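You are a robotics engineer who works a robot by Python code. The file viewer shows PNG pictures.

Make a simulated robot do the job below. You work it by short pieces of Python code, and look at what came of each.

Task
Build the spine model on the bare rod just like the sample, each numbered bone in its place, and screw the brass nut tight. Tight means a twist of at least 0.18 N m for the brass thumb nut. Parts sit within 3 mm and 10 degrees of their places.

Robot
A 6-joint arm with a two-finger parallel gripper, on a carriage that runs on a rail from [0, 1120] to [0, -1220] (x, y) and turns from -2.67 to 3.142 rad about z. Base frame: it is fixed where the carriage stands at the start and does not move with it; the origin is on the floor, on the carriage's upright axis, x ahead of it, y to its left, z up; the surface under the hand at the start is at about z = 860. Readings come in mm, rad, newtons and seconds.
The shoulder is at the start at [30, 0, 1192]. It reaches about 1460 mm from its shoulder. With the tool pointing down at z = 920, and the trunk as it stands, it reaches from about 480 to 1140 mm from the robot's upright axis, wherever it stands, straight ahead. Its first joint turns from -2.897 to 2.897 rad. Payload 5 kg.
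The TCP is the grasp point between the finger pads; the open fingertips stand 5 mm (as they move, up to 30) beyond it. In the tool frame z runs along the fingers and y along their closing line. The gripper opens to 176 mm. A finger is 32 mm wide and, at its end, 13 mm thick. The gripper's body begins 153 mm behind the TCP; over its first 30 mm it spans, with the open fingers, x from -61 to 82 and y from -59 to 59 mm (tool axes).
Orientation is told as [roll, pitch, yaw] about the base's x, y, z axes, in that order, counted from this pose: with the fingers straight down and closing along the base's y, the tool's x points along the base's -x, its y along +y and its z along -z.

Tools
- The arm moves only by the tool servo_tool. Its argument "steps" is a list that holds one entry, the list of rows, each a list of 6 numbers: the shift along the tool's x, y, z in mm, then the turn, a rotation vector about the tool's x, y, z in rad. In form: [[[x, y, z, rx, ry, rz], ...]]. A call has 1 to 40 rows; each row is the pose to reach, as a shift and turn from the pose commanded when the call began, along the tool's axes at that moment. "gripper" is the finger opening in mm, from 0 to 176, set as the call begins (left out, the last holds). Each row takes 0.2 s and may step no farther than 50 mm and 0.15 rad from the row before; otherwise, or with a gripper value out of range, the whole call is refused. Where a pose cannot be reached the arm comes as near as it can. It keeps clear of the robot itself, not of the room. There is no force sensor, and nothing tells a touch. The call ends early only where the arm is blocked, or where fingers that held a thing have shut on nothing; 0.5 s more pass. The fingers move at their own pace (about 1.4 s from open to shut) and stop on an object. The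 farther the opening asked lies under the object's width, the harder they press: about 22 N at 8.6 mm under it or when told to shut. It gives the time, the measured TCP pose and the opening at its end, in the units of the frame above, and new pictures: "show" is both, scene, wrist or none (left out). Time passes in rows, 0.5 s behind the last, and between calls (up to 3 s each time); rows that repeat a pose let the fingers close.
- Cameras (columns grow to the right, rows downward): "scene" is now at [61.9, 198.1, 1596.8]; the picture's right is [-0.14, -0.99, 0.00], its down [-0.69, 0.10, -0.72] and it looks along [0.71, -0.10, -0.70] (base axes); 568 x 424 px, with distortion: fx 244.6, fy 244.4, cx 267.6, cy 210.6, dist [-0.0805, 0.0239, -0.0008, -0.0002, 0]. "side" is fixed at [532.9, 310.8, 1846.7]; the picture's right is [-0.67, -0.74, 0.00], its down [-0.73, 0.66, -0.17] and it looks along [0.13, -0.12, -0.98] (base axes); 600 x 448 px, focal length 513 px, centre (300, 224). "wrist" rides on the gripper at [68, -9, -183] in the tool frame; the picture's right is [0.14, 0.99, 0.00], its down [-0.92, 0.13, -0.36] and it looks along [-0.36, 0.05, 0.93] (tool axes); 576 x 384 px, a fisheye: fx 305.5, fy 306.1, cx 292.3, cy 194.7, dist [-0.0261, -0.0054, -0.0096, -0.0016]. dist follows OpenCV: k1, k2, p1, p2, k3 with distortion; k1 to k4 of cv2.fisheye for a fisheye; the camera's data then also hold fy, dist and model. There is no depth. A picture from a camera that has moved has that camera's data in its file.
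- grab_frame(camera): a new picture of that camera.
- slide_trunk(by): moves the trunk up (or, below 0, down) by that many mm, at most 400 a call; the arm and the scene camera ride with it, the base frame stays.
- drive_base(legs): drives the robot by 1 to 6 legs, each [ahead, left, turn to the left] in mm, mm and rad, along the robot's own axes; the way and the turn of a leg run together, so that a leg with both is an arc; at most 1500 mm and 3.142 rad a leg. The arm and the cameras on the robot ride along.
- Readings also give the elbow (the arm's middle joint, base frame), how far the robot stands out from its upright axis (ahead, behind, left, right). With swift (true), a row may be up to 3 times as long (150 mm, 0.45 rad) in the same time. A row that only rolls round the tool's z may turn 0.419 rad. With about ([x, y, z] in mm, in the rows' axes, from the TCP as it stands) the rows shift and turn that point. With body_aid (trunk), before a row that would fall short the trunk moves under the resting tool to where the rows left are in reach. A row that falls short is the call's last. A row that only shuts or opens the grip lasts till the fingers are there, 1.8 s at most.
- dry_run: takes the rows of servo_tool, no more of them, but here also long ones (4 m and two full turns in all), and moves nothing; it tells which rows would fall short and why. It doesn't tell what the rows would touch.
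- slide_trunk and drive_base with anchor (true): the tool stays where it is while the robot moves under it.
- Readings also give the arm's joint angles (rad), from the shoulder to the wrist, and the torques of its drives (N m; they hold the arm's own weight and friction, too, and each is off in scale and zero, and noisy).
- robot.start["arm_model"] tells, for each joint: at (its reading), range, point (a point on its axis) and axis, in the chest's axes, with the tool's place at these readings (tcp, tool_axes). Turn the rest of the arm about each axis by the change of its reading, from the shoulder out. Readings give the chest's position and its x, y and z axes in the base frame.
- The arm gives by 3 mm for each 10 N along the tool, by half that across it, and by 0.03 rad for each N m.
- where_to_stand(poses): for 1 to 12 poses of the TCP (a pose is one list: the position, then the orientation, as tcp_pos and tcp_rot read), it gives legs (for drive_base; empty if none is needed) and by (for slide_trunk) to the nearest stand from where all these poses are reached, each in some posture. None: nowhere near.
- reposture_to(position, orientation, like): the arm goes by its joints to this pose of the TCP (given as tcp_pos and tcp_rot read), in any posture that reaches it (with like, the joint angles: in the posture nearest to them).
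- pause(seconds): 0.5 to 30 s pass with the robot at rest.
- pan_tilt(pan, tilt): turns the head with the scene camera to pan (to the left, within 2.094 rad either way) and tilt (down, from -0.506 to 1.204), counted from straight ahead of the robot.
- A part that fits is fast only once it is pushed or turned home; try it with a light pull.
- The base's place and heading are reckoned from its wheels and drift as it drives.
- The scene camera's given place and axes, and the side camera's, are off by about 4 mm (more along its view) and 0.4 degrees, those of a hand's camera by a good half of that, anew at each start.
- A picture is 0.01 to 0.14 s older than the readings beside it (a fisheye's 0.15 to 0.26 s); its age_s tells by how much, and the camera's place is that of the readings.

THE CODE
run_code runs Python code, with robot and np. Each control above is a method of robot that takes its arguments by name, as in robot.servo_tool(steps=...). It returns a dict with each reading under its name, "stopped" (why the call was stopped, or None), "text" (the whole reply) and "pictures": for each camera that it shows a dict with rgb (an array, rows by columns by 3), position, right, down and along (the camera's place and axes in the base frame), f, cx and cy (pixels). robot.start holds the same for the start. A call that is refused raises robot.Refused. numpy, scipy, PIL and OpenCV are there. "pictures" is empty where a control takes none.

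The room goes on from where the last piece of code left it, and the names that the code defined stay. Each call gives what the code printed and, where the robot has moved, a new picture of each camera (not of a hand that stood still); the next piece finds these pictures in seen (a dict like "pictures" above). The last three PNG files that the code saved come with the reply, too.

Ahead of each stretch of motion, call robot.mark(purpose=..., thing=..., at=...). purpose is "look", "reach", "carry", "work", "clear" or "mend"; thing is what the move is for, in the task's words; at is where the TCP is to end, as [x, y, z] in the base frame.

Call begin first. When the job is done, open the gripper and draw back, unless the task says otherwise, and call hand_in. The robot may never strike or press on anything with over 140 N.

Request:
begin()

```text
The code runs in /workdir/runs/start0.
time: 0.0
tcp_pos: [767.8, 203.6, 1171.2]
tcp_rot: [0.001, 0.0, -0.002]
width: 175.8
joint angles: [-0.269, 0.508, 0.0, 1.676, 0.0, 0.958, 0.269]
joint torques: [-1.08, -54.76, -3.05, -14.89, -0.18, 0.31, 0.49]
elbow: [373.5, 94.1, 1737.5]
trunk travel left (down, up): [-159.0, 191.0]
robot x, y, heading: [0.3, 0.9, 0.004]
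stands out: [833.0, 247.0, 1350.0, 1450.0]
chest position: [-0.5, 0.1, 1192.8]
chest axes: [[1.0, 0.0, 0.0], [0.0, 1.0, 0.0], [0.0, 0.0, 1.0]]
head pan, tilt: [-0.145, 0.771]
at 0 s; pictures: scene, wrist, side
```

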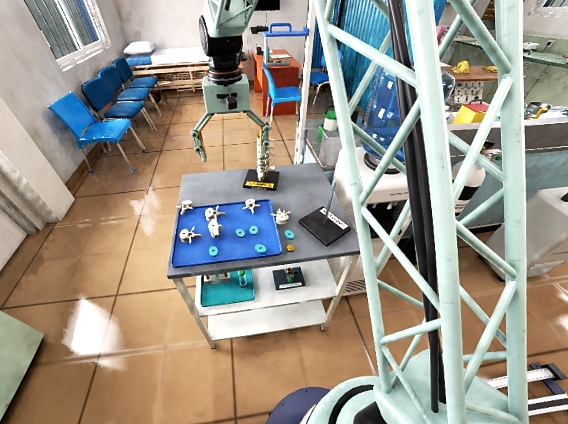

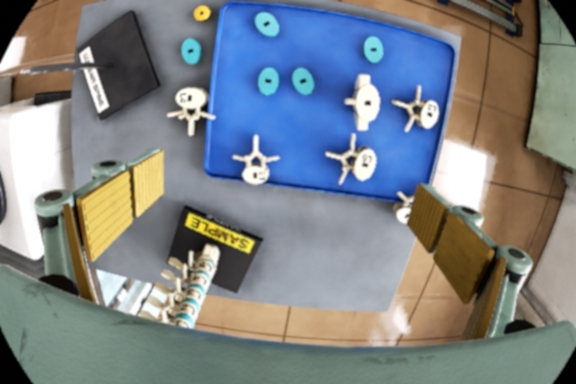

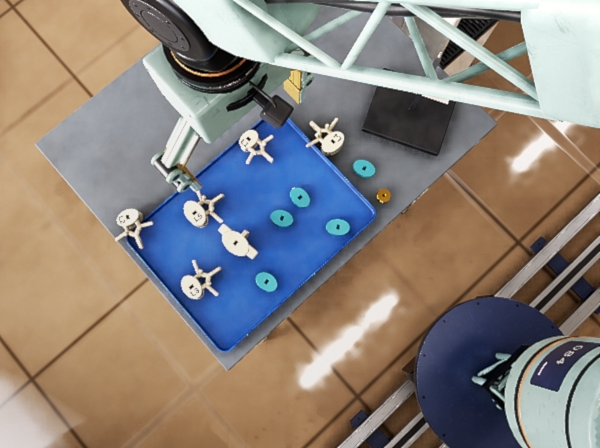

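```python
import cv2, pickle
from PIL import Image
st = robot.start
print(st.keys())
for k,v in st.items():
    if k!='pictures': print(k, v)
for k,p in st['pictures'].items():
    print(k, {a:(b if a!='rgb' else b.shape) for a,b in p.items()})
def crop(p, x0,y0,x1,y1, s, name):
    im = p['rgb'] if isinstance(p,dict) else p
    c = np.ascontiguousarray(im[y0:y1,x0:x1]).astype(np.uint8)
    c = cv2.resize(c,None,fx=s,fy=s,interpolation=cv2.INTER_CUBIC)
    Image.fromarray(c).save(name)
P0=st['pictures']
crop(P0['scene'],160,110,370,290,6,'a.png')
crop(P0['wrist'],0,0,480,340,3,'b.png')
crop(P0['side'],100,60,480,330,4,'c.png')
```

```text
dict_keys(['stopped', 'text', 'time', 'tcp_pos', 'tcp_rot', 'width', 'joint angles', 'joint torques', 'elbow', 'trunk travel left (down, up)', 'robot x, y, heading', 'stands out', 'chest position', 'chest axes', 'head pan, tilt', 'pictures', 'arm_model'])
stopped None
text time: 0.0
tcp_pos: [767.8, 203.6, 1171.2]
tcp_rot: [0.001, 0.0, -0.002]
width: 175.8
joint angles: [-0.269, 0.508, 0.0, 1.676, 0.0, 0.958, 0.269]
joint torques: [-1.08, -54.76, -3.05, -14.89, -0.18, 0.31, 0.49]
elbow: [373.5, 94.1, 1737.5]
trunk travel left (down, up): [-159.0, 191.0]
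robot x, y, heading: [0.3, 0.9, 0.004]
stands out: [833.0, 247.0, 1350.0, 1450.0]
chest position: [-0.5, 0.1, 1192.8]
chest axes: [[1.0, 0.0, 0.0], [0.0, 1.0, 0.0], [0.0, 0.0, 1.0]]
head pan, tilt: [-0.145, 0.771]
time 0.0
tcp_pos [767.8, 203.6, 1171.2]
tcp_rot [0.001, 0.0, -0.002]
width 175.8
joint angles [-0.269, 0.508, 0.0, 1.676, 0.0, 0.958, 0.269]
joint torques [-1.08, -54.76, -3.05, -14.89, -0.18, 0.31, 0.49]
elbow [373.5, 94.1, 1737.5]
trunk travel left (down, up) [-159.0, 191.0]
robot x, y, heading [0.3, 0.9, 0.004]
stands out [833.0, 247.0, 1350.0, 1450.0]
chest position [-0.5, 0.1, 1192.8]
chest axes [[1.0, 0.0, 0.0], [0.0, 1.0, 0.0], [0.0, 0.0, 1.0]]
head pan, tilt [-0.145, 0.771]
arm_model {'at': [-0.26913, 0.50772, 0.0, 1.67534, 0.0, 0.95853, 0.26913], 'range': [[-2.86234, 2.86234], [-1.46608, 2.05949], [0.0, 0.0], [0.03491, 2.56563], [-2.86234, 2.86234], [-2.00713, 2.00713], [-3.00197, 3.00197]], 'point': [[30.0, 0.0, -178.0], [30.0, 0.0, 0.0], [121.3, 25.2, 170.3], [372.4, 94.4, 545.8], [516.0, 134.1, 496.1], [768.4, 203.7, 312.2], [768.4, 203.7, 242.2]], 'axis': [[0.0, 0.0, -1.0], [-0.2659, 0.964, 0.0], [0.0, 0.0, 0.0], [-0.2659, 0.964, 0.0], [0.7889, 0.2176, -0.5747], [-0.266, 0.964, -0.0001], [0.0, -0.0001, -1.0]], 'slides': [False, False, False, False, False, False, False], 'tcp': [768.4, 203.7, -20.8], 'tool_axes': [[-1.0, -0.0001, 0.0], [-0.0001, 1.0, -0.0001], [0.0, -0.0001, -1.0]]}
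scene {'position': array([  61.9,  198.1, 1596.8]), 'right': array([-0.1437, -0.9896,  0.    ]), 'down': array([-0.6897,  0.1002, -0.7171]), 'along': array([ 0.7096, -0.103 , -0.697 ]), 'f': 244.6, 'cx': 267.6, 'cy': 210.6, 'fy': 244.4, 'dist': array([-0.0805,  0.0239, -0.0008, -0.0002,  0.    ]), 'model': 'radial', 'age_s': 0.035, 'rgb': (424, 568, 3)}
wrist {'position': array([ 701.7,  195.4, 1354.9]), 'right': array([-1.366e-01,  9.906e-01,  9.000e-04]), 'down': array([0.9232, 0.1269, 0.3628]), 'along': array([ 0.3592,  0.0504, -0.9319]), 'f': 305.5, 'cx': 292.3, 'cy': 194.7, 'fy': 306.1, 'dist': array([-0.0261, -0.0054, -0.0096, -0.0016]), 'model': 'fisheye', 'age_s': 0.157, 'rgb': (384, 576, 3)}
side {'position': array([ 532.9,  310.8, 1846.7]), 'right': array([-0.669 , -0.7433,  0.    ]), 'down': array([-0.7321,  0.6589, -0.1727]), 'along': array([ 0.1284, -0.1156, -0.985 ]), 'f': 513.0, 'cx': 300.0, 'cy': 224.0, 'age_s': 0.067, 'rgb': (448, 600, 3)}
at 0 s; pictures: a.png, b.png, c.png
```

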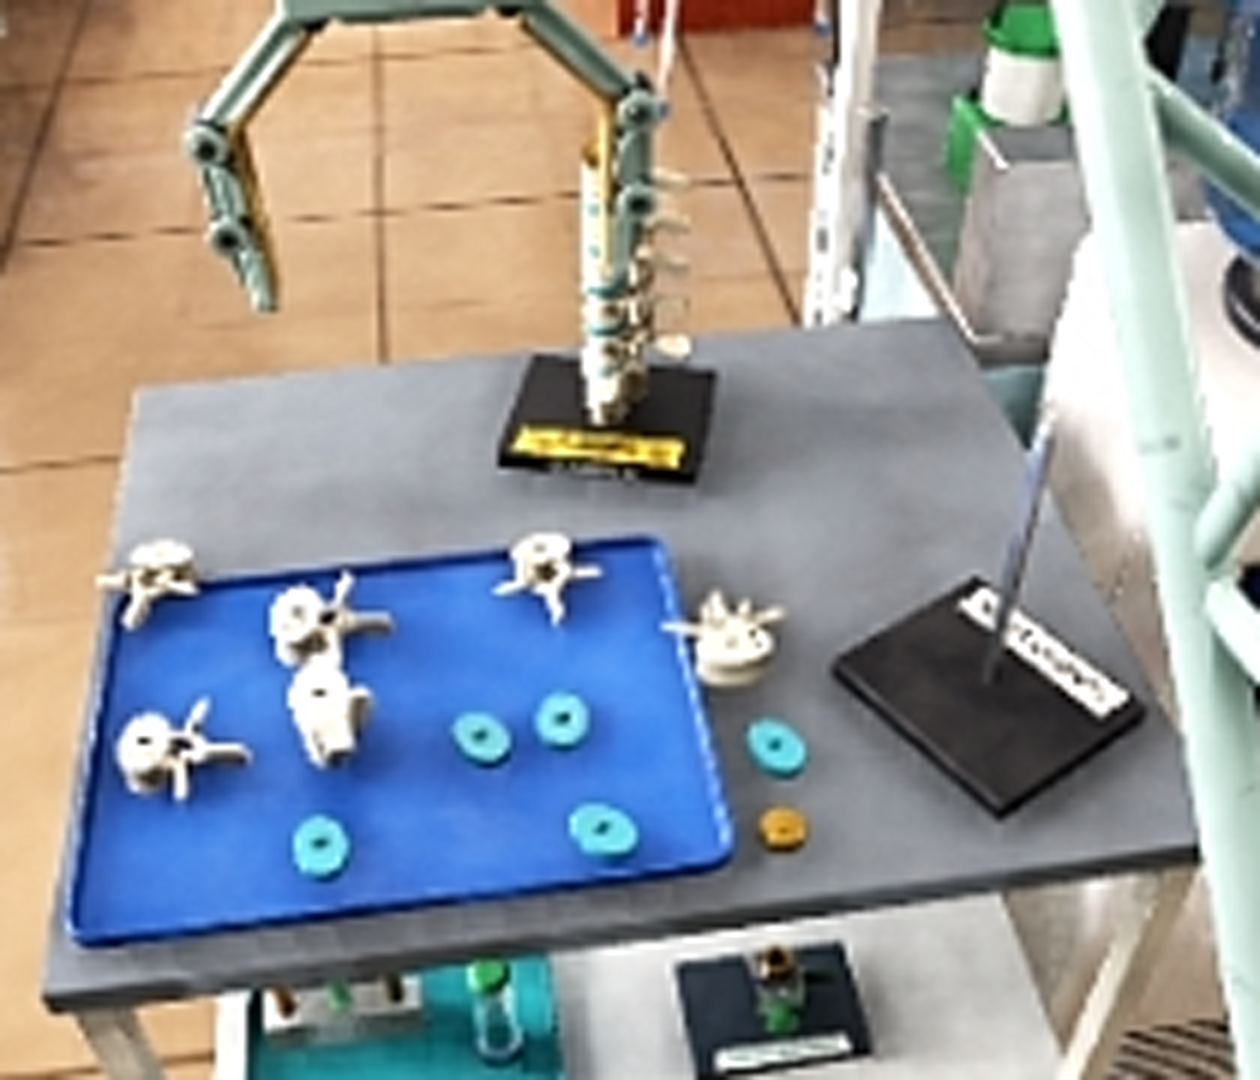

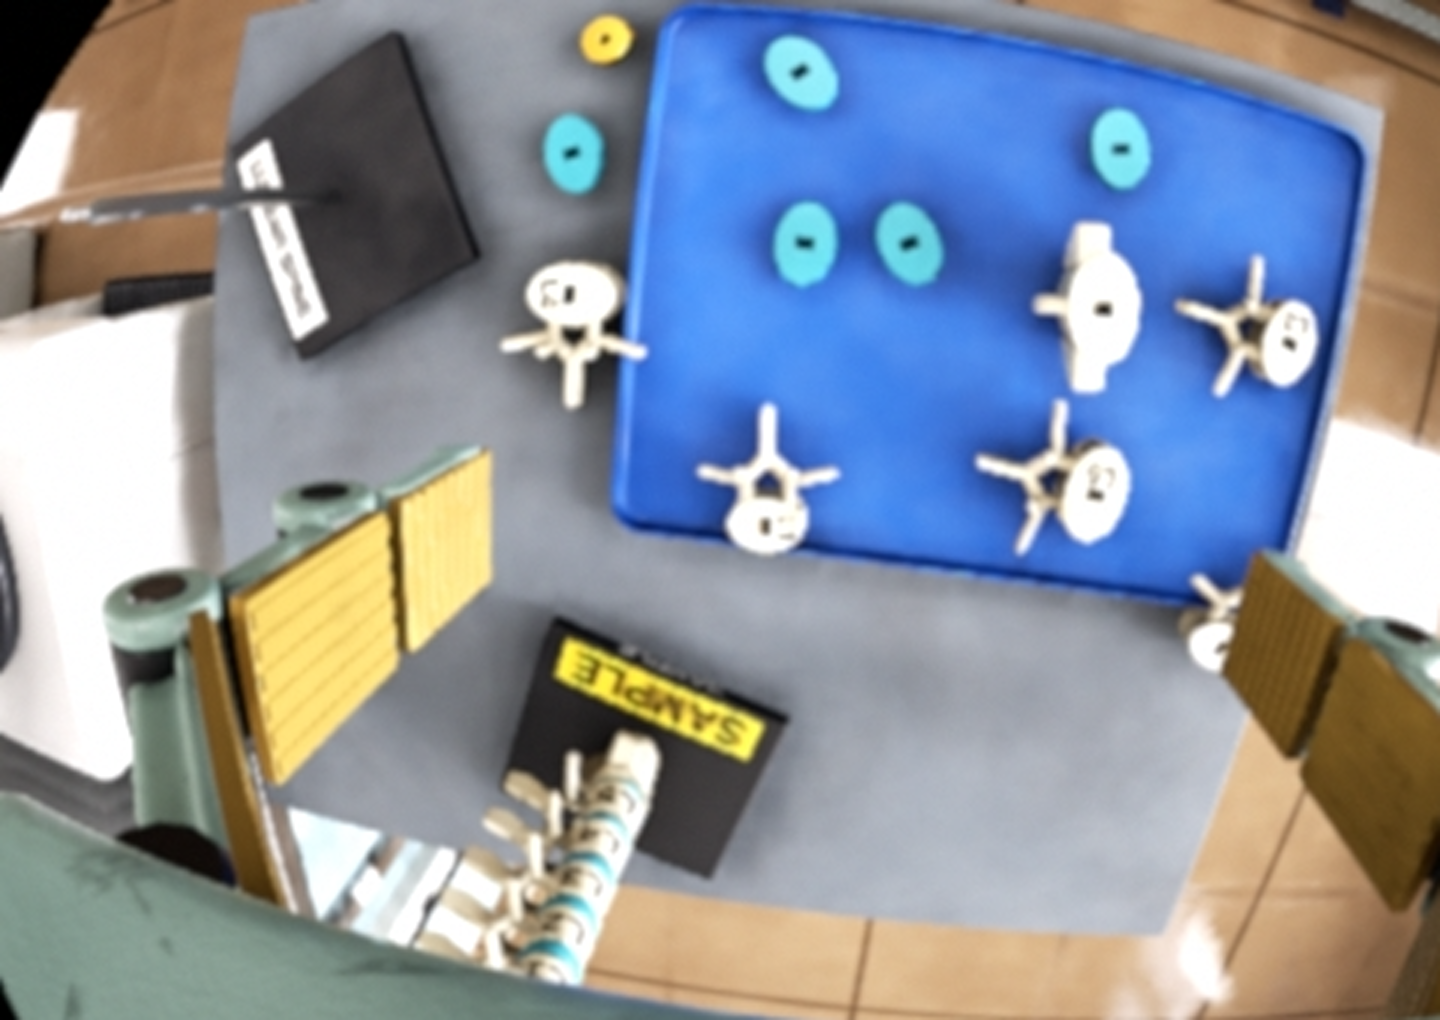

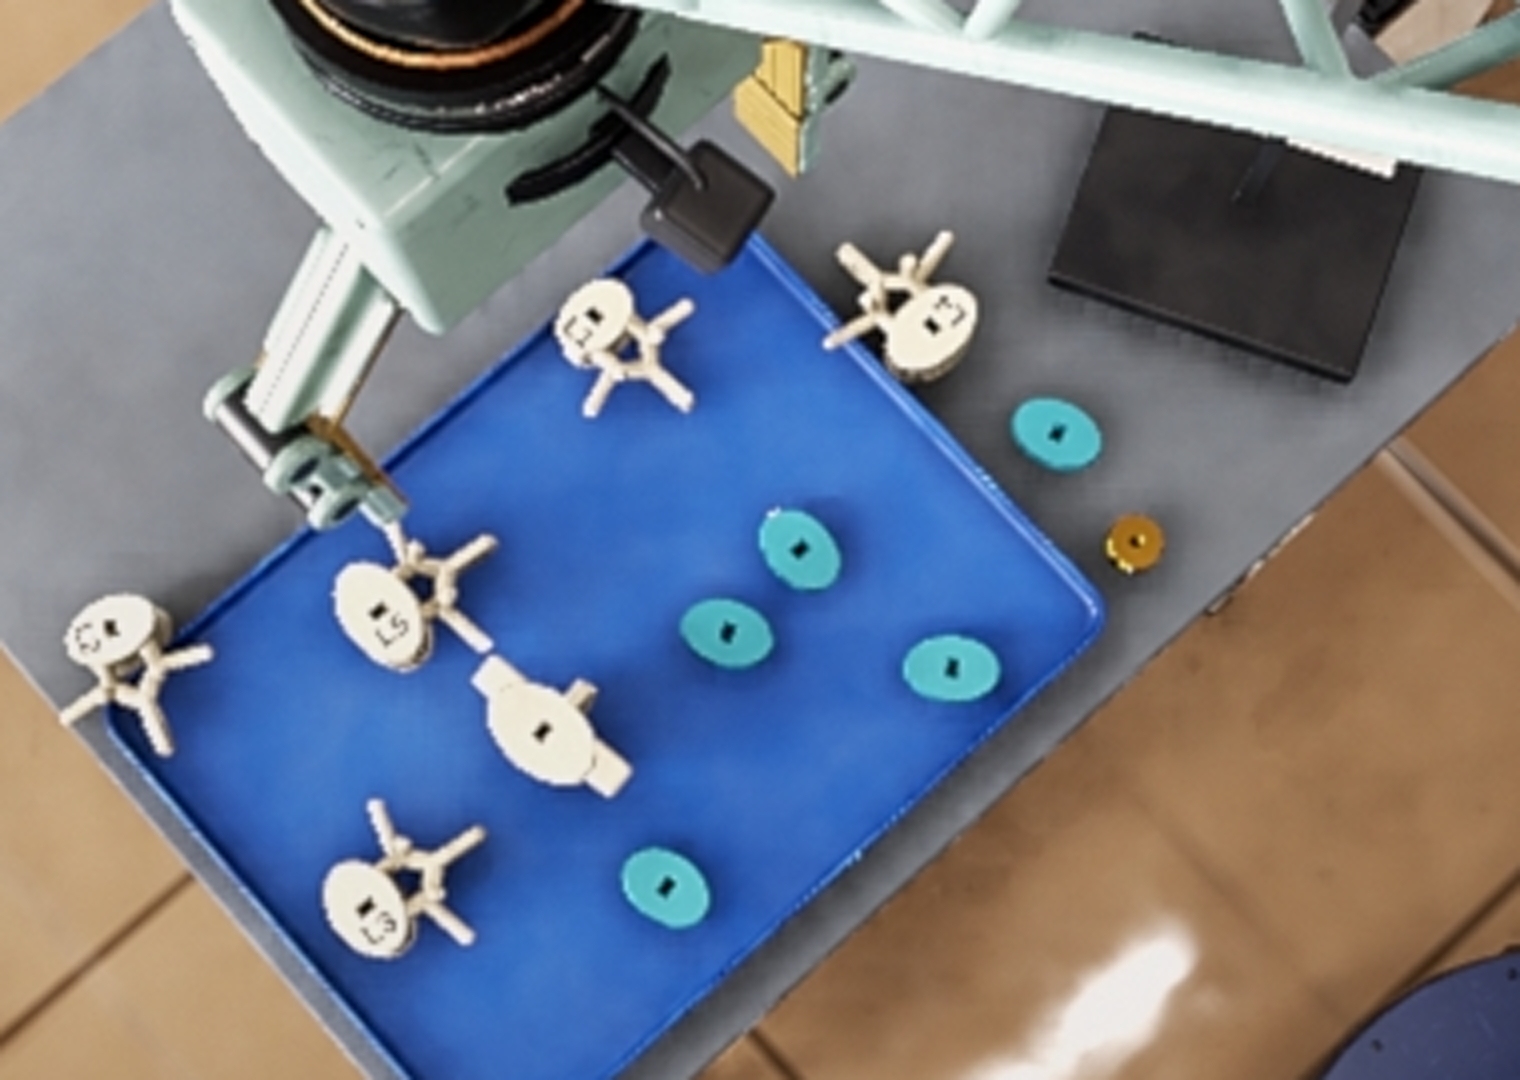

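```python
from scipy.spatial.transform import Rotation as Rot
from scipy.optimize import least_squares
np.set_printoptions(precision=3, suppress=True, linewidth=150)
def camR(p):
    M=np.stack([p['right'],p['down'],p['along']],1).astype(float)
    u,s,vt=np.linalg.svd(M); return u@vt
def Kmat(p): return np.array([[p['f'],0,p['cx']],[0,p.get('fy',p['f']),p['cy']],[0,0,1.]])
def projc(p,C):
    C=np.atleast_2d(C)
    m=p.get('model'); fx=p['f']; fy=p.get('fy',fx)
    if m=='fisheye':
        r=np.hypot(C[:,0],C[:,1])+1e-12; th=np.arctan2(r,C[:,2]); k=p['dist']
        td=th*(1+k[0]*th**2+k[1]*th**4+k[2]*th**6+k[3]*th**8)
        x=td*C[:,0]/r; y=td*C[:,1]/r
    else:
        x=C[:,0]/C[:,2]; y=C[:,1]/C[:,2]
        if m=='radial':
            k1,k2,p1,p2,k3=p['dist']; r2=x*x+y*y; g=1+k1*r2+k2*r2**2+k3*r2**3
            x,y=x*g+2*p1*x*y+p2*(r2+2*x*x), y*g+p1*(r2+2*y*y)+2*p2*x*y
    return np.stack([fx*x+p['cx'],fy*y+p['cy']],1)
def proj(p,X):
    return projc(p,(np.atleast_2d(X)-p['position'])@camR(p))
def rayc(p,uv):
    uv=np.atleast_2d(np.array(uv,float)); m=p.get('model')
    x=(uv[:,0]-p['cx'])/p['f']; y=(uv[:,1]-p['cy'])/p.get('fy',p['f'])
    if m=='fisheye':
        td=np.hypot(x,y)+1e-12; th=td.copy(); k=p['dist']
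        for _ in range(30): th=td/(1+k[0]*th**2+k[1]*th**4+k[2]*th**6+k[3]*th**8)
        d=np.stack([np.sin(th)*x/td,np.sin(th)*y/td,np.cos(th)],1)
    else:
        if m=='radial':
            q=cv2.undistortPoints(uv.reshape(-1,1,2),Kmat(p),np.array(p['dist'],float)).reshape(-1,2); x,y=q[:,0],q[:,1]
        d=np.stack([x,y,np.ones_like(x)],1)
    return d/np.linalg.norm(d,axis=1,keepdims=True)
def ray(p,uv): return rayc(p,uv)@camR(p).T
def onz(p,uv,z):
    d=ray(p,uv); t=(z-p['position'][2])/d[:,2]; r=p['position']+d*t[:,None]
    return r[0] if np.ndim(uv)==1 else r
def tri(*obs):
    A=np.zeros((3,3)); b=np.zeros(3)
    for p,uv in obs:
        d=ray(p,uv)[0]; M=np.eye(3)-np.outer(d,d); A+=M; b+=M@p['position']
    X=np.linalg.solve(A,b)
    return X,[ (proj(p,X)[0]-uv).round(1) for p,uv in obs]
def avg(cam,n=8):
    ims=[]
    for i in range(n):
        r=robot.grab_frame(camera=cam); p=r['pictures'][cam]; ims.append(p['rgb'].astype(np.float32))
    p=dict(p); p['rgb']=np.mean(ims,0); p['sd']=np.std(ims,0).mean(); p['r']={k:v for k,v in r.items() if k!='pictures'}
    return p
def view(p,x0,y0,x1,y1,s,name,pts=None,lines=None,gamma=1.0,step=10,ret=False):
    im=p['rgb'] if isinstance(p,dict) else p
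    x0,y0,x1,y1=[int(v) for v in (max(x0,0),max(y0,0),min(x1,im.shape[1]),min(y1,im.shape[0]))]
    c=np.ascontiguousarray(im[y0:y1,x0:x1]).astype(np.float32)
    c=cv2.resize(c,None,fx=s,fy=s,interpolation=cv2.INTER_CUBIC)
    c=(255*(np.clip(c,0,255)/255)**gamma).astype(np.uint8)
    f=lambda u,v:(int(round((u-x0+.5)*s-.5)),int(round((v-y0+.5)*s-.5)))
    for u in range((x0//step+1)*step,x1,step):
        a=f(u,y0)[0]; cv2.line(c,(a,0),(a,8),(255,0,0),1); cv2.putText(c,str(u),(a-12,20),0,.38,(255,0,0),1)
    for v in range((y0//step+1)*step,y1,step):
        a=f(x0,v)[1]; cv2.line(c,(0,a),(8,a),(255,0,0),1); cv2.putText(c,str(v),(10,a+4),0,.38,(255,0,0),1)
    if pts is not None:
        for u,v in np.atleast_2d(pts): cv2.drawMarker(c,f(u,v),(255,0,255),0,9,1)
    if lines is not None:
        for L in lines: cv2.polylines(c,[np.array([f(u,v) for u,v in L],np.int32)],False,(255,0,0),1,cv2.LINE_AA)
    if ret: return c
    Image.fromarray(c).save(name)
A0={c:avg(c,8) for c in ['scene','wrist','side']}
print([(c,A0[c]['sd']) for c in A0], A0['side']['r'])
view(A0['wrist'],120,195,280,335,8,'a.png')
view(A0['scene'],235,120,295,200,14,'b.png')
view(A0['wrist'],0,0,170,130,8,'c.png',gamma=.7)
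```

```text
[('scene', np.float32(0.7177817)), ('wrist', np.float32(6.197616)), ('side', np.float32(0.6898042))] {'stopped': None, 'text': 'taken', 'taken': ''}
at 0 s; pictures: a.png, b.png, c.png
```

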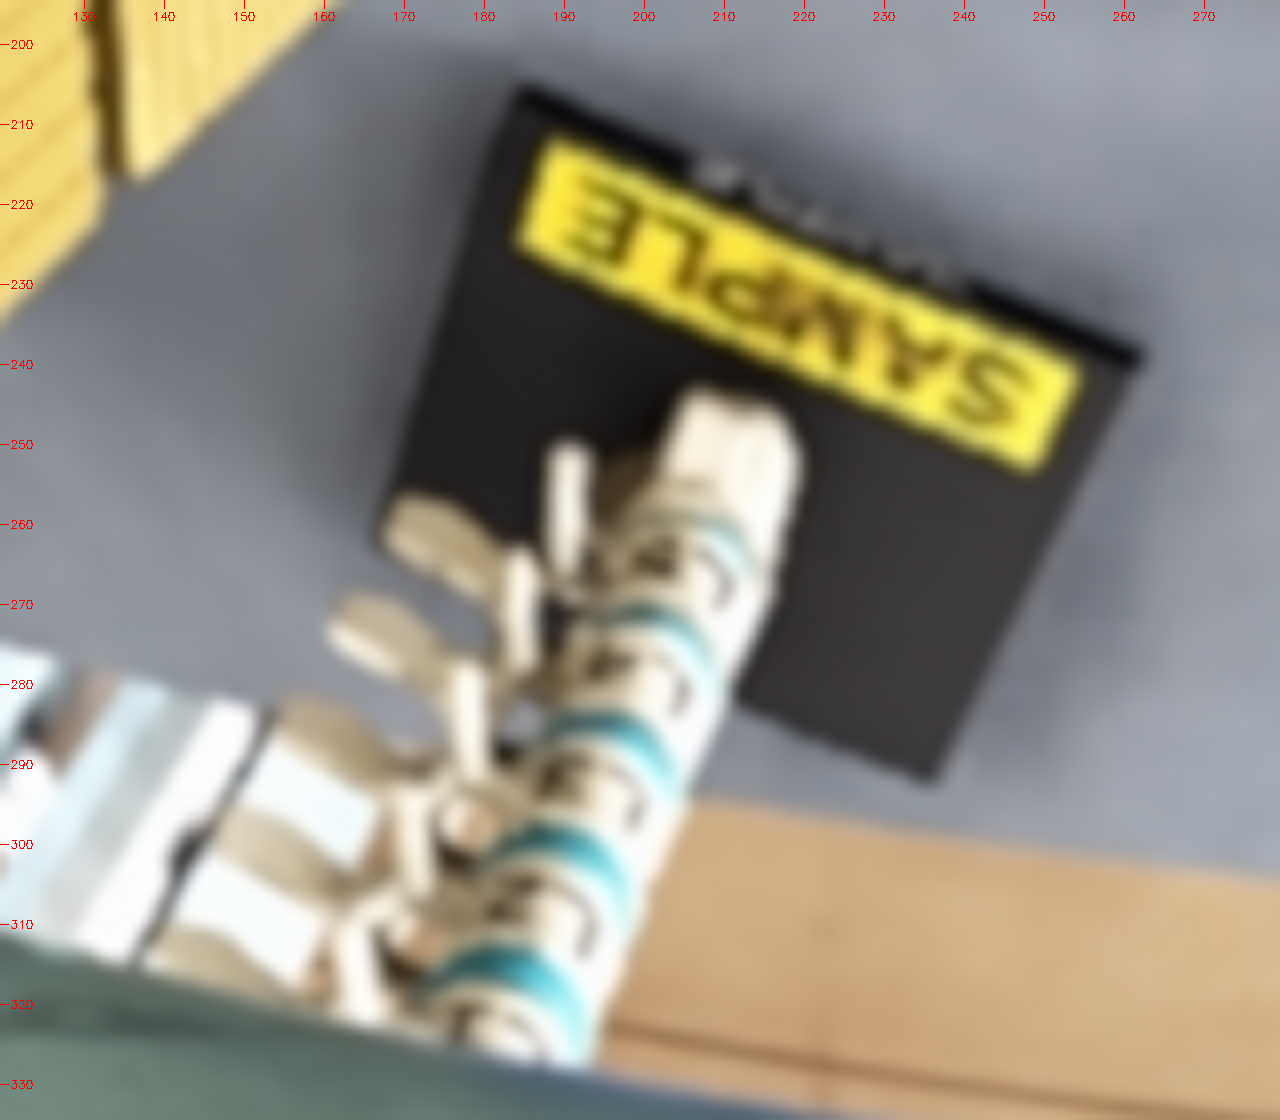

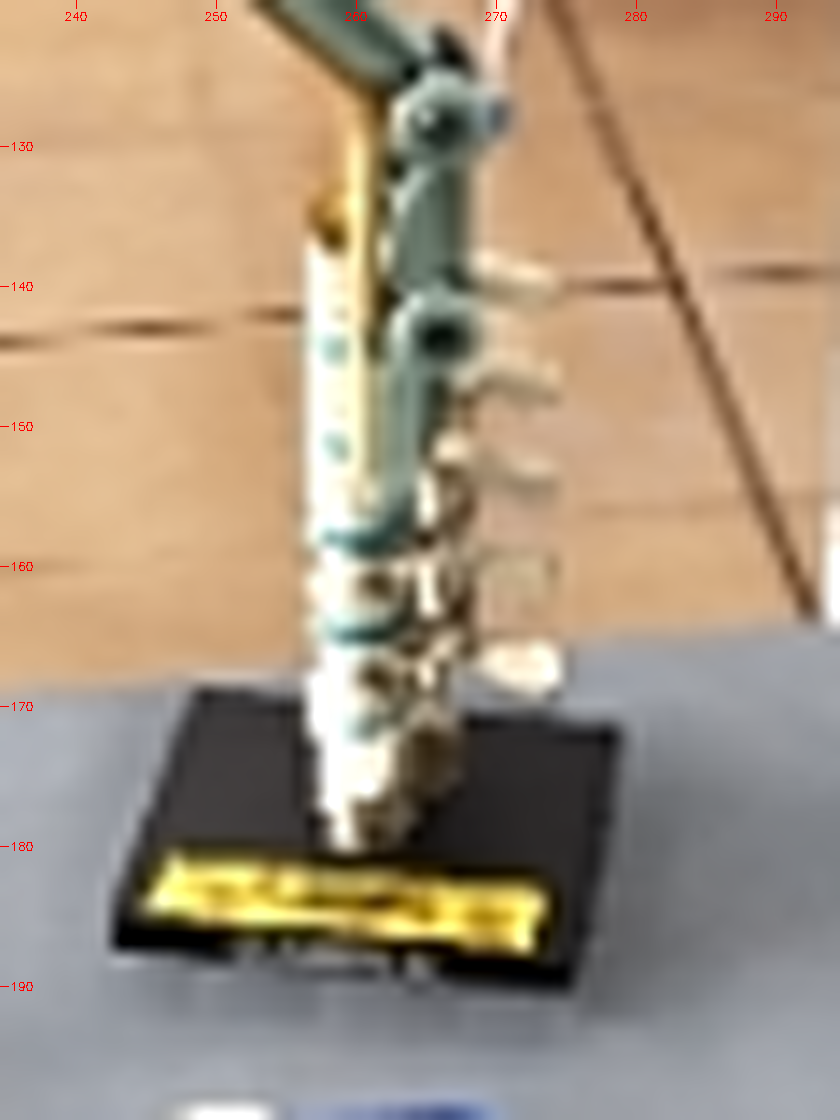

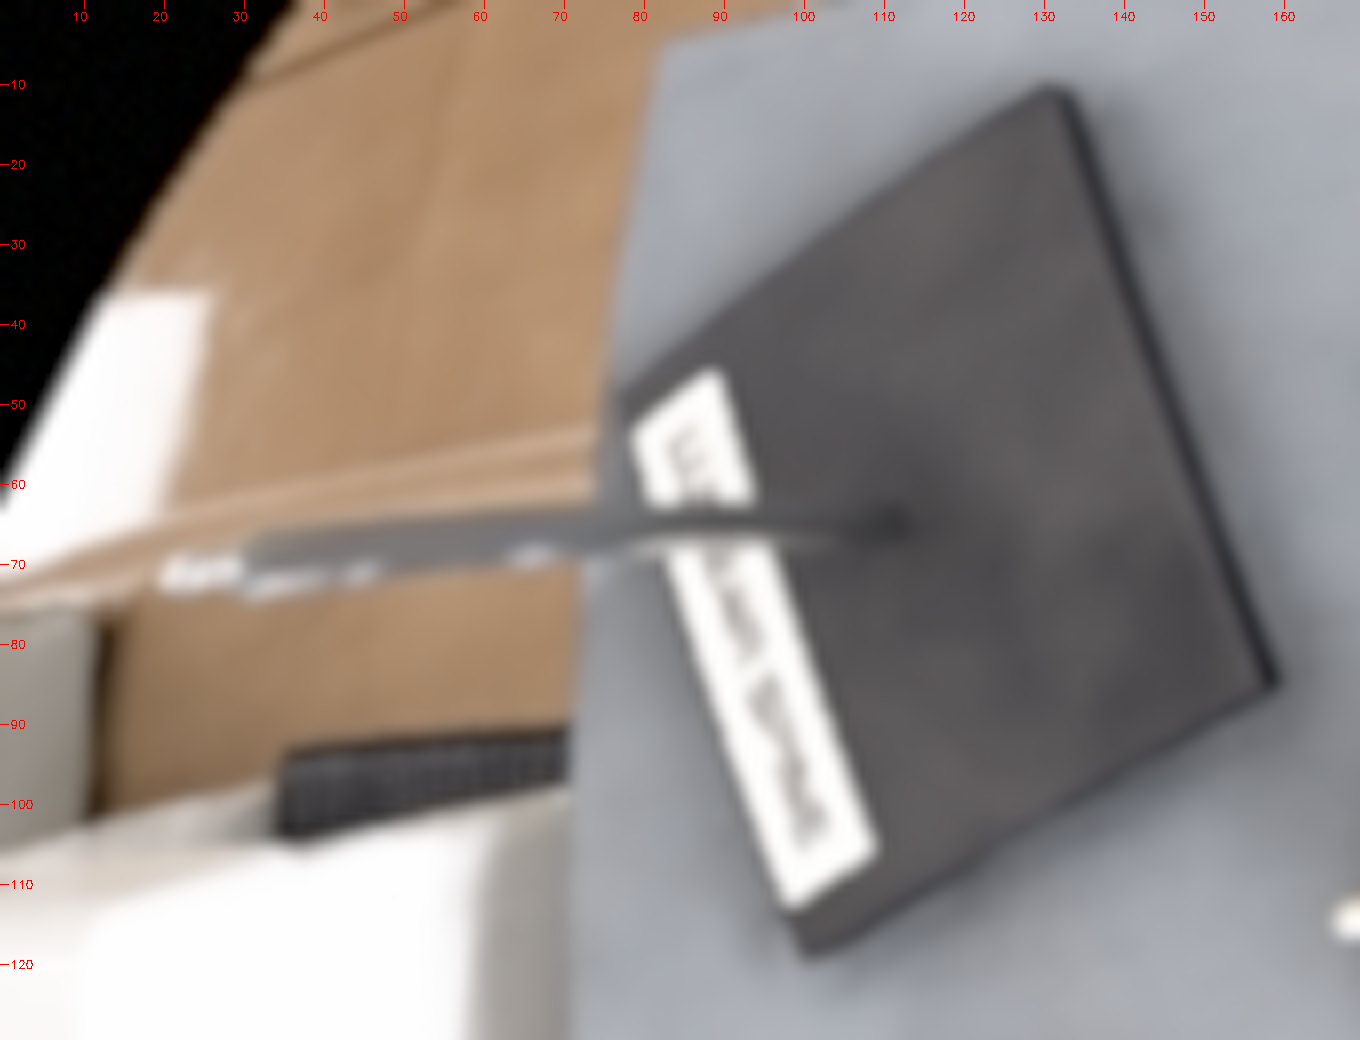

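```python
def mosaic(ims,cols,name):
    h=max(i.shape[0] for i in ims); w=max(i.shape[1] for i in ims)
    rows=(len(ims)+cols-1)//cols; M=np.zeros((rows*h,cols*w,3),np.uint8)
    for k,i in enumerate(ims): M[k//cols*h:k//cols*h+i.shape[0],k%cols*w:k%cols*w+i.shape[1]]=i
    Image.fromarray(M).save(name)
def darkc(p,u,v,r=3):
    g=p['rgb'][...,1].astype(float)
    for _ in range(3):
        x0,y0=int(round(u))-r,int(round(v))-r
        w=g[y0:y0+2*r+1,x0:x0+2*r+1]; bg=np.percentile(w,80); k=np.clip(bg*0.85-w,0,None)
        yy,xx=np.mgrid[y0:y0+2*r+1,x0:x0+2*r+1]; k=k*(np.hypot(xx-u,yy-v)<=r+.3)
        u,v=(k*xx).sum()/k.sum(),(k*yy).sum()/k.sum()
    return np.array([u,v])
rough={ # scene(6x,160,110), wrist(3x), side(4x,100,60)
 'nut':((785,827),(605,39),(1135,541)),
 'dA':((774,745),(572,153),(1058,433)),
 'dB':((602,828),(799,71),(952,667)),
 'dC':((562,718),(804,243),(800,549)),
 'dD':((481,736),(909,243),(728,633)),
 'dE':((320,843),(1120,149),(666,887)),
 'S':((319,692),(1103,309),(542,733)),
 'L3':((145,741),(1290,344),(366,908)),
 'L5':((303,611),(1096,494),(379,611)),
 'L1':((540,548),(767,526),(594,315)),
 'L4':((735,645),(570,294),(932,326)),
 'L2':((163,553),(1220,650),(110,628))}
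obs0={}
for k,(a,b,c) in rough.items():
    a=darkc(A0['scene'],160+(a[0]+.5)/6-.5,110+(a[1]+.5)/6-.5,1)
    b=darkc(A0['wrist'],(b[0]+.5)/3-.5,(b[1]+.5)/3-.5,3)
    c=darkc(A0['side'],100+(c[0]+.5)/4-.5,60+(c[1]+.5)/4-.5,2)
    obs0[k]=(a,b,c)
    print(k,*tri((A0['scene'],a),(A0['wrist'],b),(A0['side'],c)))
mosaic([view(A0['side'],c[0]-22,c[1]-22,c[0]+22,c[1]+22,8,'',ret=True) for k,(a,b,c) in obs0.items()],4,'a.png')
mosaic([view(A0['wrist'],b[0]-30,b[1]-30,b[0]+30,b[1]+30,6,'',ret=True) for k,(a,b,c) in obs0.items()],4,'b.png')
view(A0['scene'],290,160,360,250,12,'c.png')
```

```text
nut [596.674  34.768 865.142] [array([0.2, 0.1]), array([ 1.3, -0.8]), array([-0.2, -1.1])]
dA [662.497  26.774 869.393] [array([0.3, 0.1]), array([ 1.4, -1.4]), array([-0.7, -1.4])]
dB [610.494 145.071 870.624] [array([0.5, 0.2]), array([ 1.8, -1. ]), array([-0.7, -1.3])]
dC [703.022 159.994 871.077] [array([0.3, 0.1]), array([ 1.6, -1. ]), array([-0.4, -1.3])]
dD [695.964 214.389 870.697] [array([0.6, 0.1]), array([ 2., -1.]), array([-0.7, -1.2])]
dE [624.264 317.679 868.428] [array([0.5, 0.3]), array([ 1.5, -0.9]), array([-0.9, -1.3])]
S [712.471 312.651 908.703] [array([0.7, 0.3]), array([ 2.2, -0.9]), array([-0.9, -1.2])]
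L3 [709.345 428.563 883.741] [array([0.7, 0.4]), array([ 1.6, -0.7]), array([-1.1, -1. ])]
L5 [812.408 332.803 887.062] [array([0.6, 0.2]), array([ 2. , -0.8]), array([-0.7, -1.2])]
L1 [853.869 159.565 888.39 ] [array([ 0.7, -0.1]), array([ 2.3, -1. ]), array([-0.4, -1. ])]
L4 [739.942  41.025 887.567] [array([ 0.7, -0.2]), array([ 1.9, -1.3]), array([-0.8, -0.8])]
code3:13: RuntimeWarning: invalid value encountered in scalar divide
  u,v=(k*xx).sum()/k.sum(),(k*yy).sum()/k.sum()
Traceback (most recent call last):
  File "code3", line 30, in <module>
    a=darkc(A0['scene'],160+(a[0]+.5)/6-.5,110+(a[1]+.5)/6-.5,1)
  File "code3", line 10, in darkc
    x0,y0=int(round(u))-r,int(round(v))-r
              ~~~~~^^^
ValueError: cannot convert float NaN to integer
at 0 s; pictures: none, as the robot has not moved
```

```python
obs0['L2']=(None,np.array([406.3,216.3]),darkc(A0['side'],127,216.5,2))
mosaic([view(A0['side'],c[0]-22,c[1]-22,c[0]+22,c[1]+22,8,'',ret=True) for k,(a,b,c) in obs0.items()],4,'a.png')
mosaic([view(A0['wrist'],b[0]-30,b[1]-30,b[0]+30,b[1]+30,6,'',ret=True) for k,(a,b,c) in obs0.items()],4,'b.png')
view(A0['scene'],290,160,360,250,12,'c.png')
```

```text
at 0 s; pictures: a.png, b.png, c.png
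```

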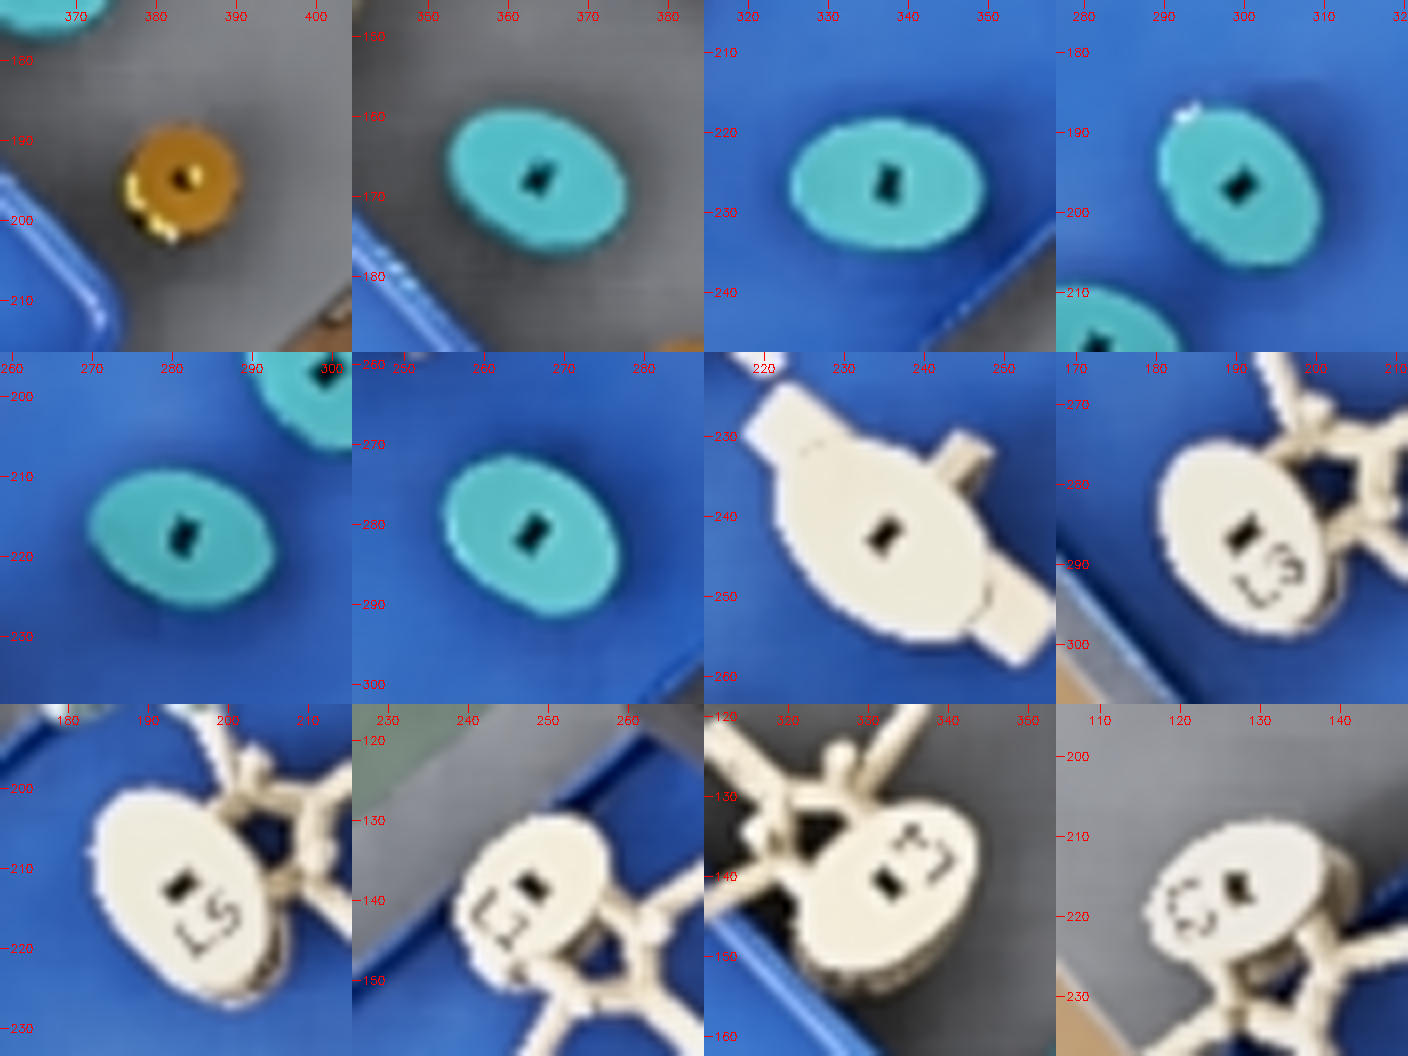

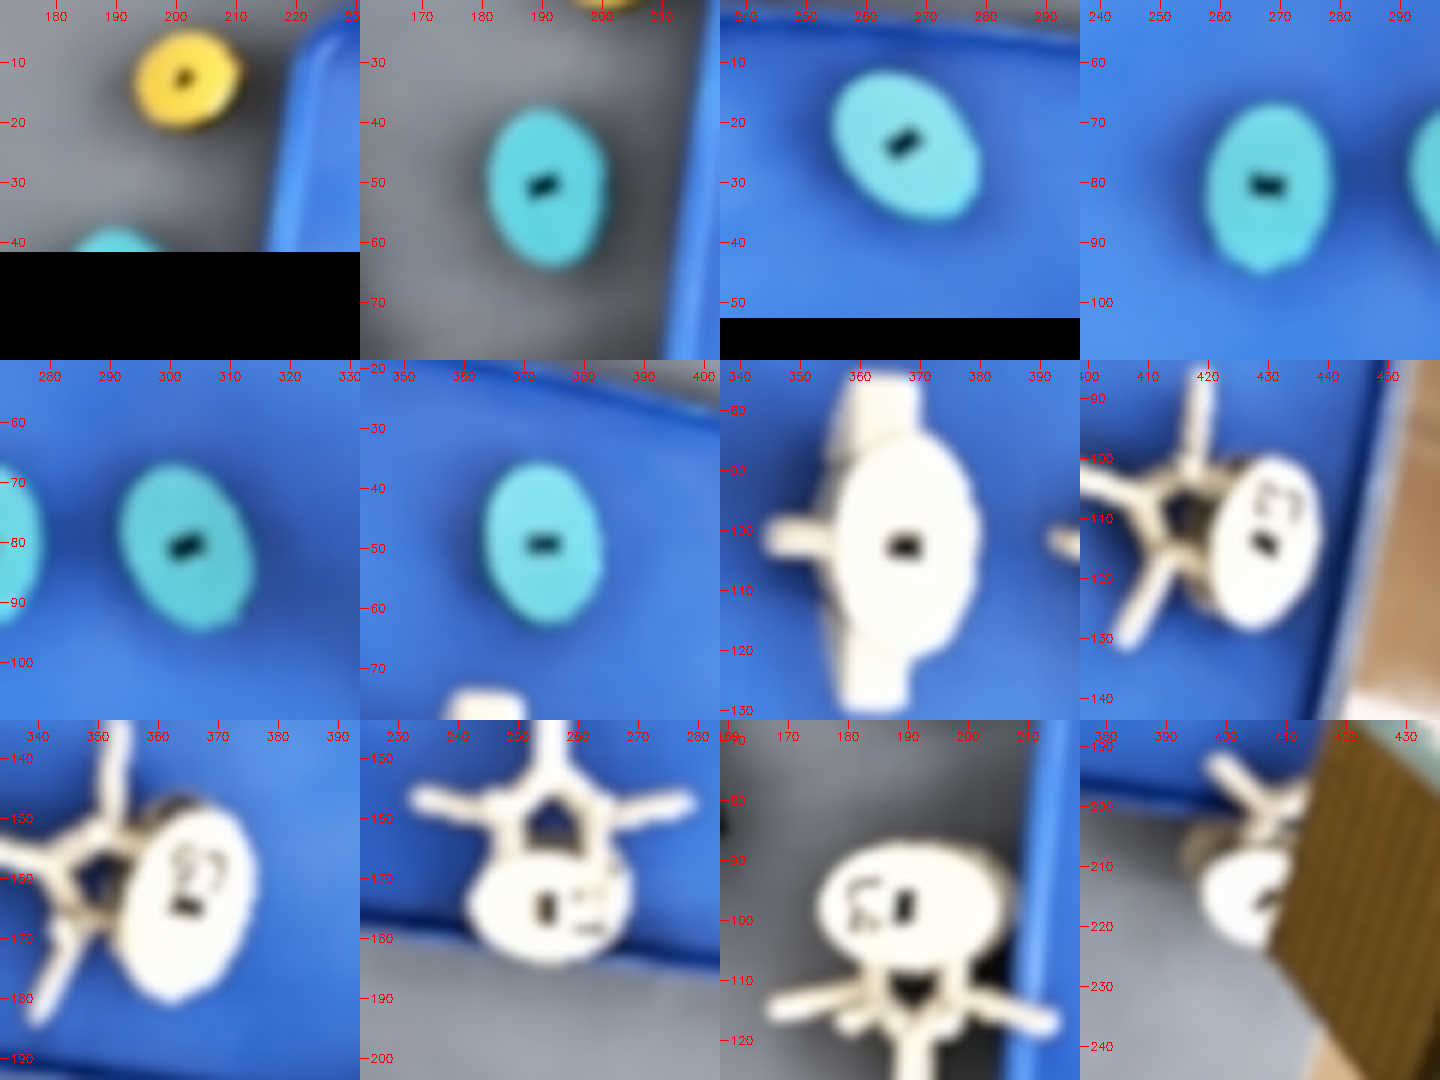

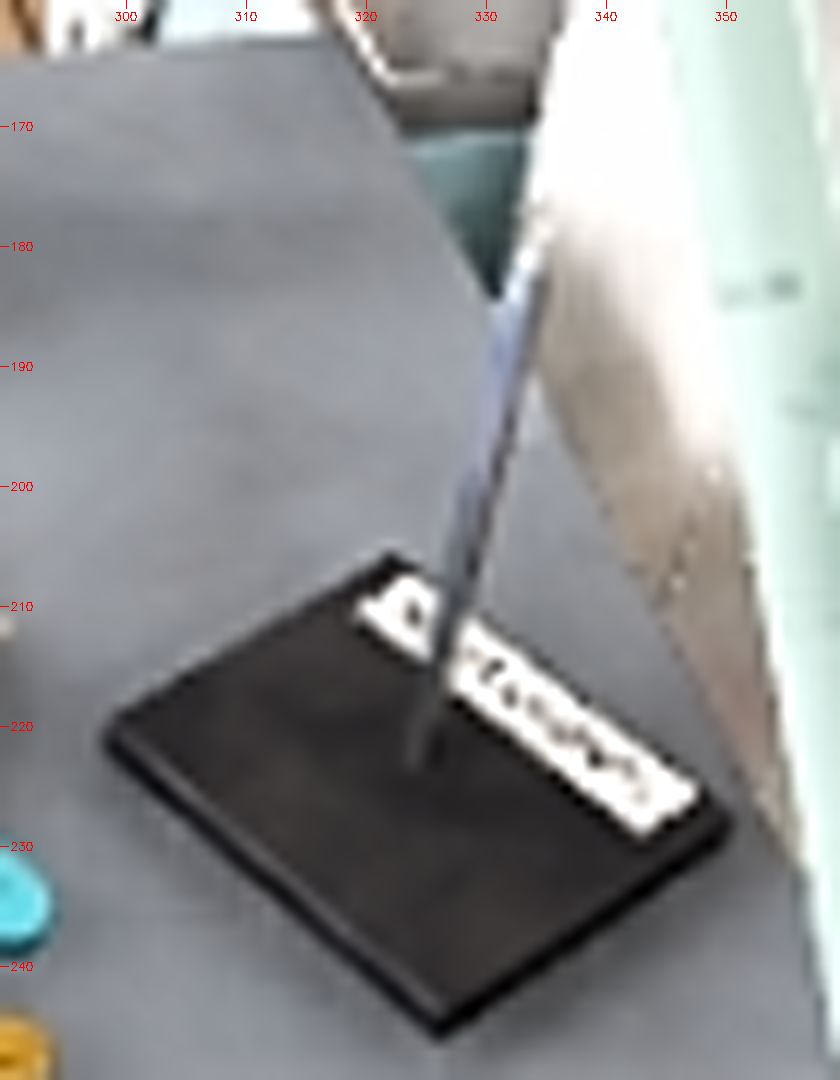

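```python
def adj(p,x):
    q=dict(p); R=Rot.from_rotvec(x[3:6]).as_matrix()@camR(p)
    q['position']=p['position']+x[:3]; q['right'],q['down'],q['along']=R.T; return q
extra={'c1':((298.3,220.2),(157,85),(362.3,128.3)),'c2':((326,244),(131,10),(437.3,153)),'c3':((322,205.3),(101,119.5),None),'c4':((350.7,227.7),(76.5,49),None),
 's1':((242.3,185.2),(261,241),None),'s2':((275.8,188.7),(183.5,208),None),'s3':((248.7,168.7),(236.5,293),None)}
allobs={**{k:v for k,v in obs0.items() if k!='L2'},**extra}
cams=['scene','wrist','side']; keys=list(allobs)
X0=np.array([tri(*[(A0[c],np.array(o)) for c,o in zip(cams,allobs[k]) if o is not None])[0] for k in keys])
def res(x):
    r=[]; X=x[18:].reshape(-1,3)
    for i,c in enumerate(cams):
        q=adj(A0[c],x[6*i:6*i+6]); s=.6 if c=='wrist' else 1
        r+=list(x[6*i:6*i+3]/(3*s))+list(x[6*i+3:6*i+6]/(.005*s))
        for j,k in enumerate(keys):
            if allobs[k][i] is not None: r+=list((proj(q,X[j])[0]-allobs[k][i])/(.7 if k in extra else .25))
    return np.array(r)
s=least_squares(res,np.r_[np.zeros(18),X0.ravel()],x_scale='jac')
print(s.cost, s.x[:18].reshape(3,6))
B0={c:adj(A0[c],s.x[6*i:6*i+6]) for i,c in enumerate(cams)}; cadj={c:s.x[6*i:6*i+6] for i,c in enumerate(cams)}
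X=dict(zip(keys,s.x[18:].reshape(-1,3)))
for k in keys: print(k,X[k])
print('L2',tri((B0['wrist'],obs0['L2'][1]),(B0['side'],obs0['L2'][2])))
for a,b in [('c1','c2'),('c3','c4'),('c1','c3'),('c2','c4'),('s1','s2'),('s1','s3')]:
    d=X[b]-X[a]; print(a,b,np.linalg.norm(d),np.degrees(np.arctan2(d[1],d[0])))
print('rod foot',tri((B0['scene'],(324,223.5)),(B0['wrist'],(111,65.5)),(B0['side'],(409.7,109))))
print('shoulder',tri((B0['scene'],(333.5,182)),(B0['wrist'],(30,71))))
print('tip',tri((B0['scene'],(334.8,176.5)),(B0['wrist'],(20,71.3))))
def ortho(p,c,z,half,s,ang=0):
    n=int(2*half*s); g=(np.arange(n)+.5)/s-half
    U,V=np.meshgrid(g,g); ca,sa=np.cos(ang),np.sin(ang)
    # picture right = +x rotated by ang, picture up = +y
    Xw=np.stack([c[0]+ca*U+sa*V,c[1]+sa*U-ca*V,np.full_like(U,z)],-1).reshape(-1,3)
    uv=proj(p,Xw).reshape(n,n,2).astype(np.float32)
    return np.clip(cv2.remap(p['rgb'].astype(np.float32),uv[...,0],uv[...,1],cv2.INTER_CUBIC),0,255).astype(np.uint8)
Image.fromarray(ortho(B0['wrist'],(820,170),872,380,1.6)).save('a.png')
mosaic([ortho(B0[c],X[k],X[k][2],30,4.5) for c in ['wrist','side','scene'] for k in ['dA','dB','dC','dD','dE']],5,'b.png')
```

```text
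11.42638135261219 [[ 0.249 -1.437 -1.208  0.001  0.002 -0.005]
 [-0.546  0.649 -0.079 -0.    -0.     0.002]
 [ 1.269 -0.365  1.428 -0.002 -0.002 -0.002]]
nut [597.385  31.855 860.937]
dA [663.946  22.795 862.742]
dB [611.322 142.586 866.714]
dC [704.585 157.73  866.393]
dD [697.391 212.134 866.854]
dE [625.18  315.942 866.772]
S [713.707 310.678 906.425]
L3 [710.289 426.288 883.475]
L5 [814.13  330.986 884.553]
L1 [858.185 156.198 880.606]
L4 [742.577  36.267 880.335]
c1 [724.824 -29.96  867.888]
c2 [ 586.861 -103.438  869.796]
c3 [ 789.688 -147.895  871.123]
c4 [ 650.524 -226.827  868.964]
s1 [984.977 178.386 871.672]
s2 [945.009  26.923 862.185]
s3 [1120.027  138.023  868.987]
L2 (array([895.807, 431.505, 881.817]), [array([ 0.1, -0.3]), array([-0.2, -0.2])])
c1 c2 156.32166228278476 -151.96056243324
c3 c4 160.0052882629638 -150.43860050705982
c1 c3 134.634377769675 -61.18923987505195
c2 c4 138.84702189241133 -62.708483485534124
s1 s2 156.93500523916893 -104.78213028540915
s1 s3 140.97780445690285 -16.6400138279829
rod foot (array([ 689.568, -128.636,  870.51 ]), [array([ 0.1, -0.1]), array([0.4, 0.1]), array([0.3, 0. ])])
shoulder (array([ 689.431, -128.16 , 1082.231]), [array([ 0.2, -0.3]), array([ 0.8, -0.4])])
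tip (array([ 688.329, -127.076, 1105.191]), [array([-0.,  0.]), array([-0.,  0.])])
at 0 s; pictures: a.png, b.png
```

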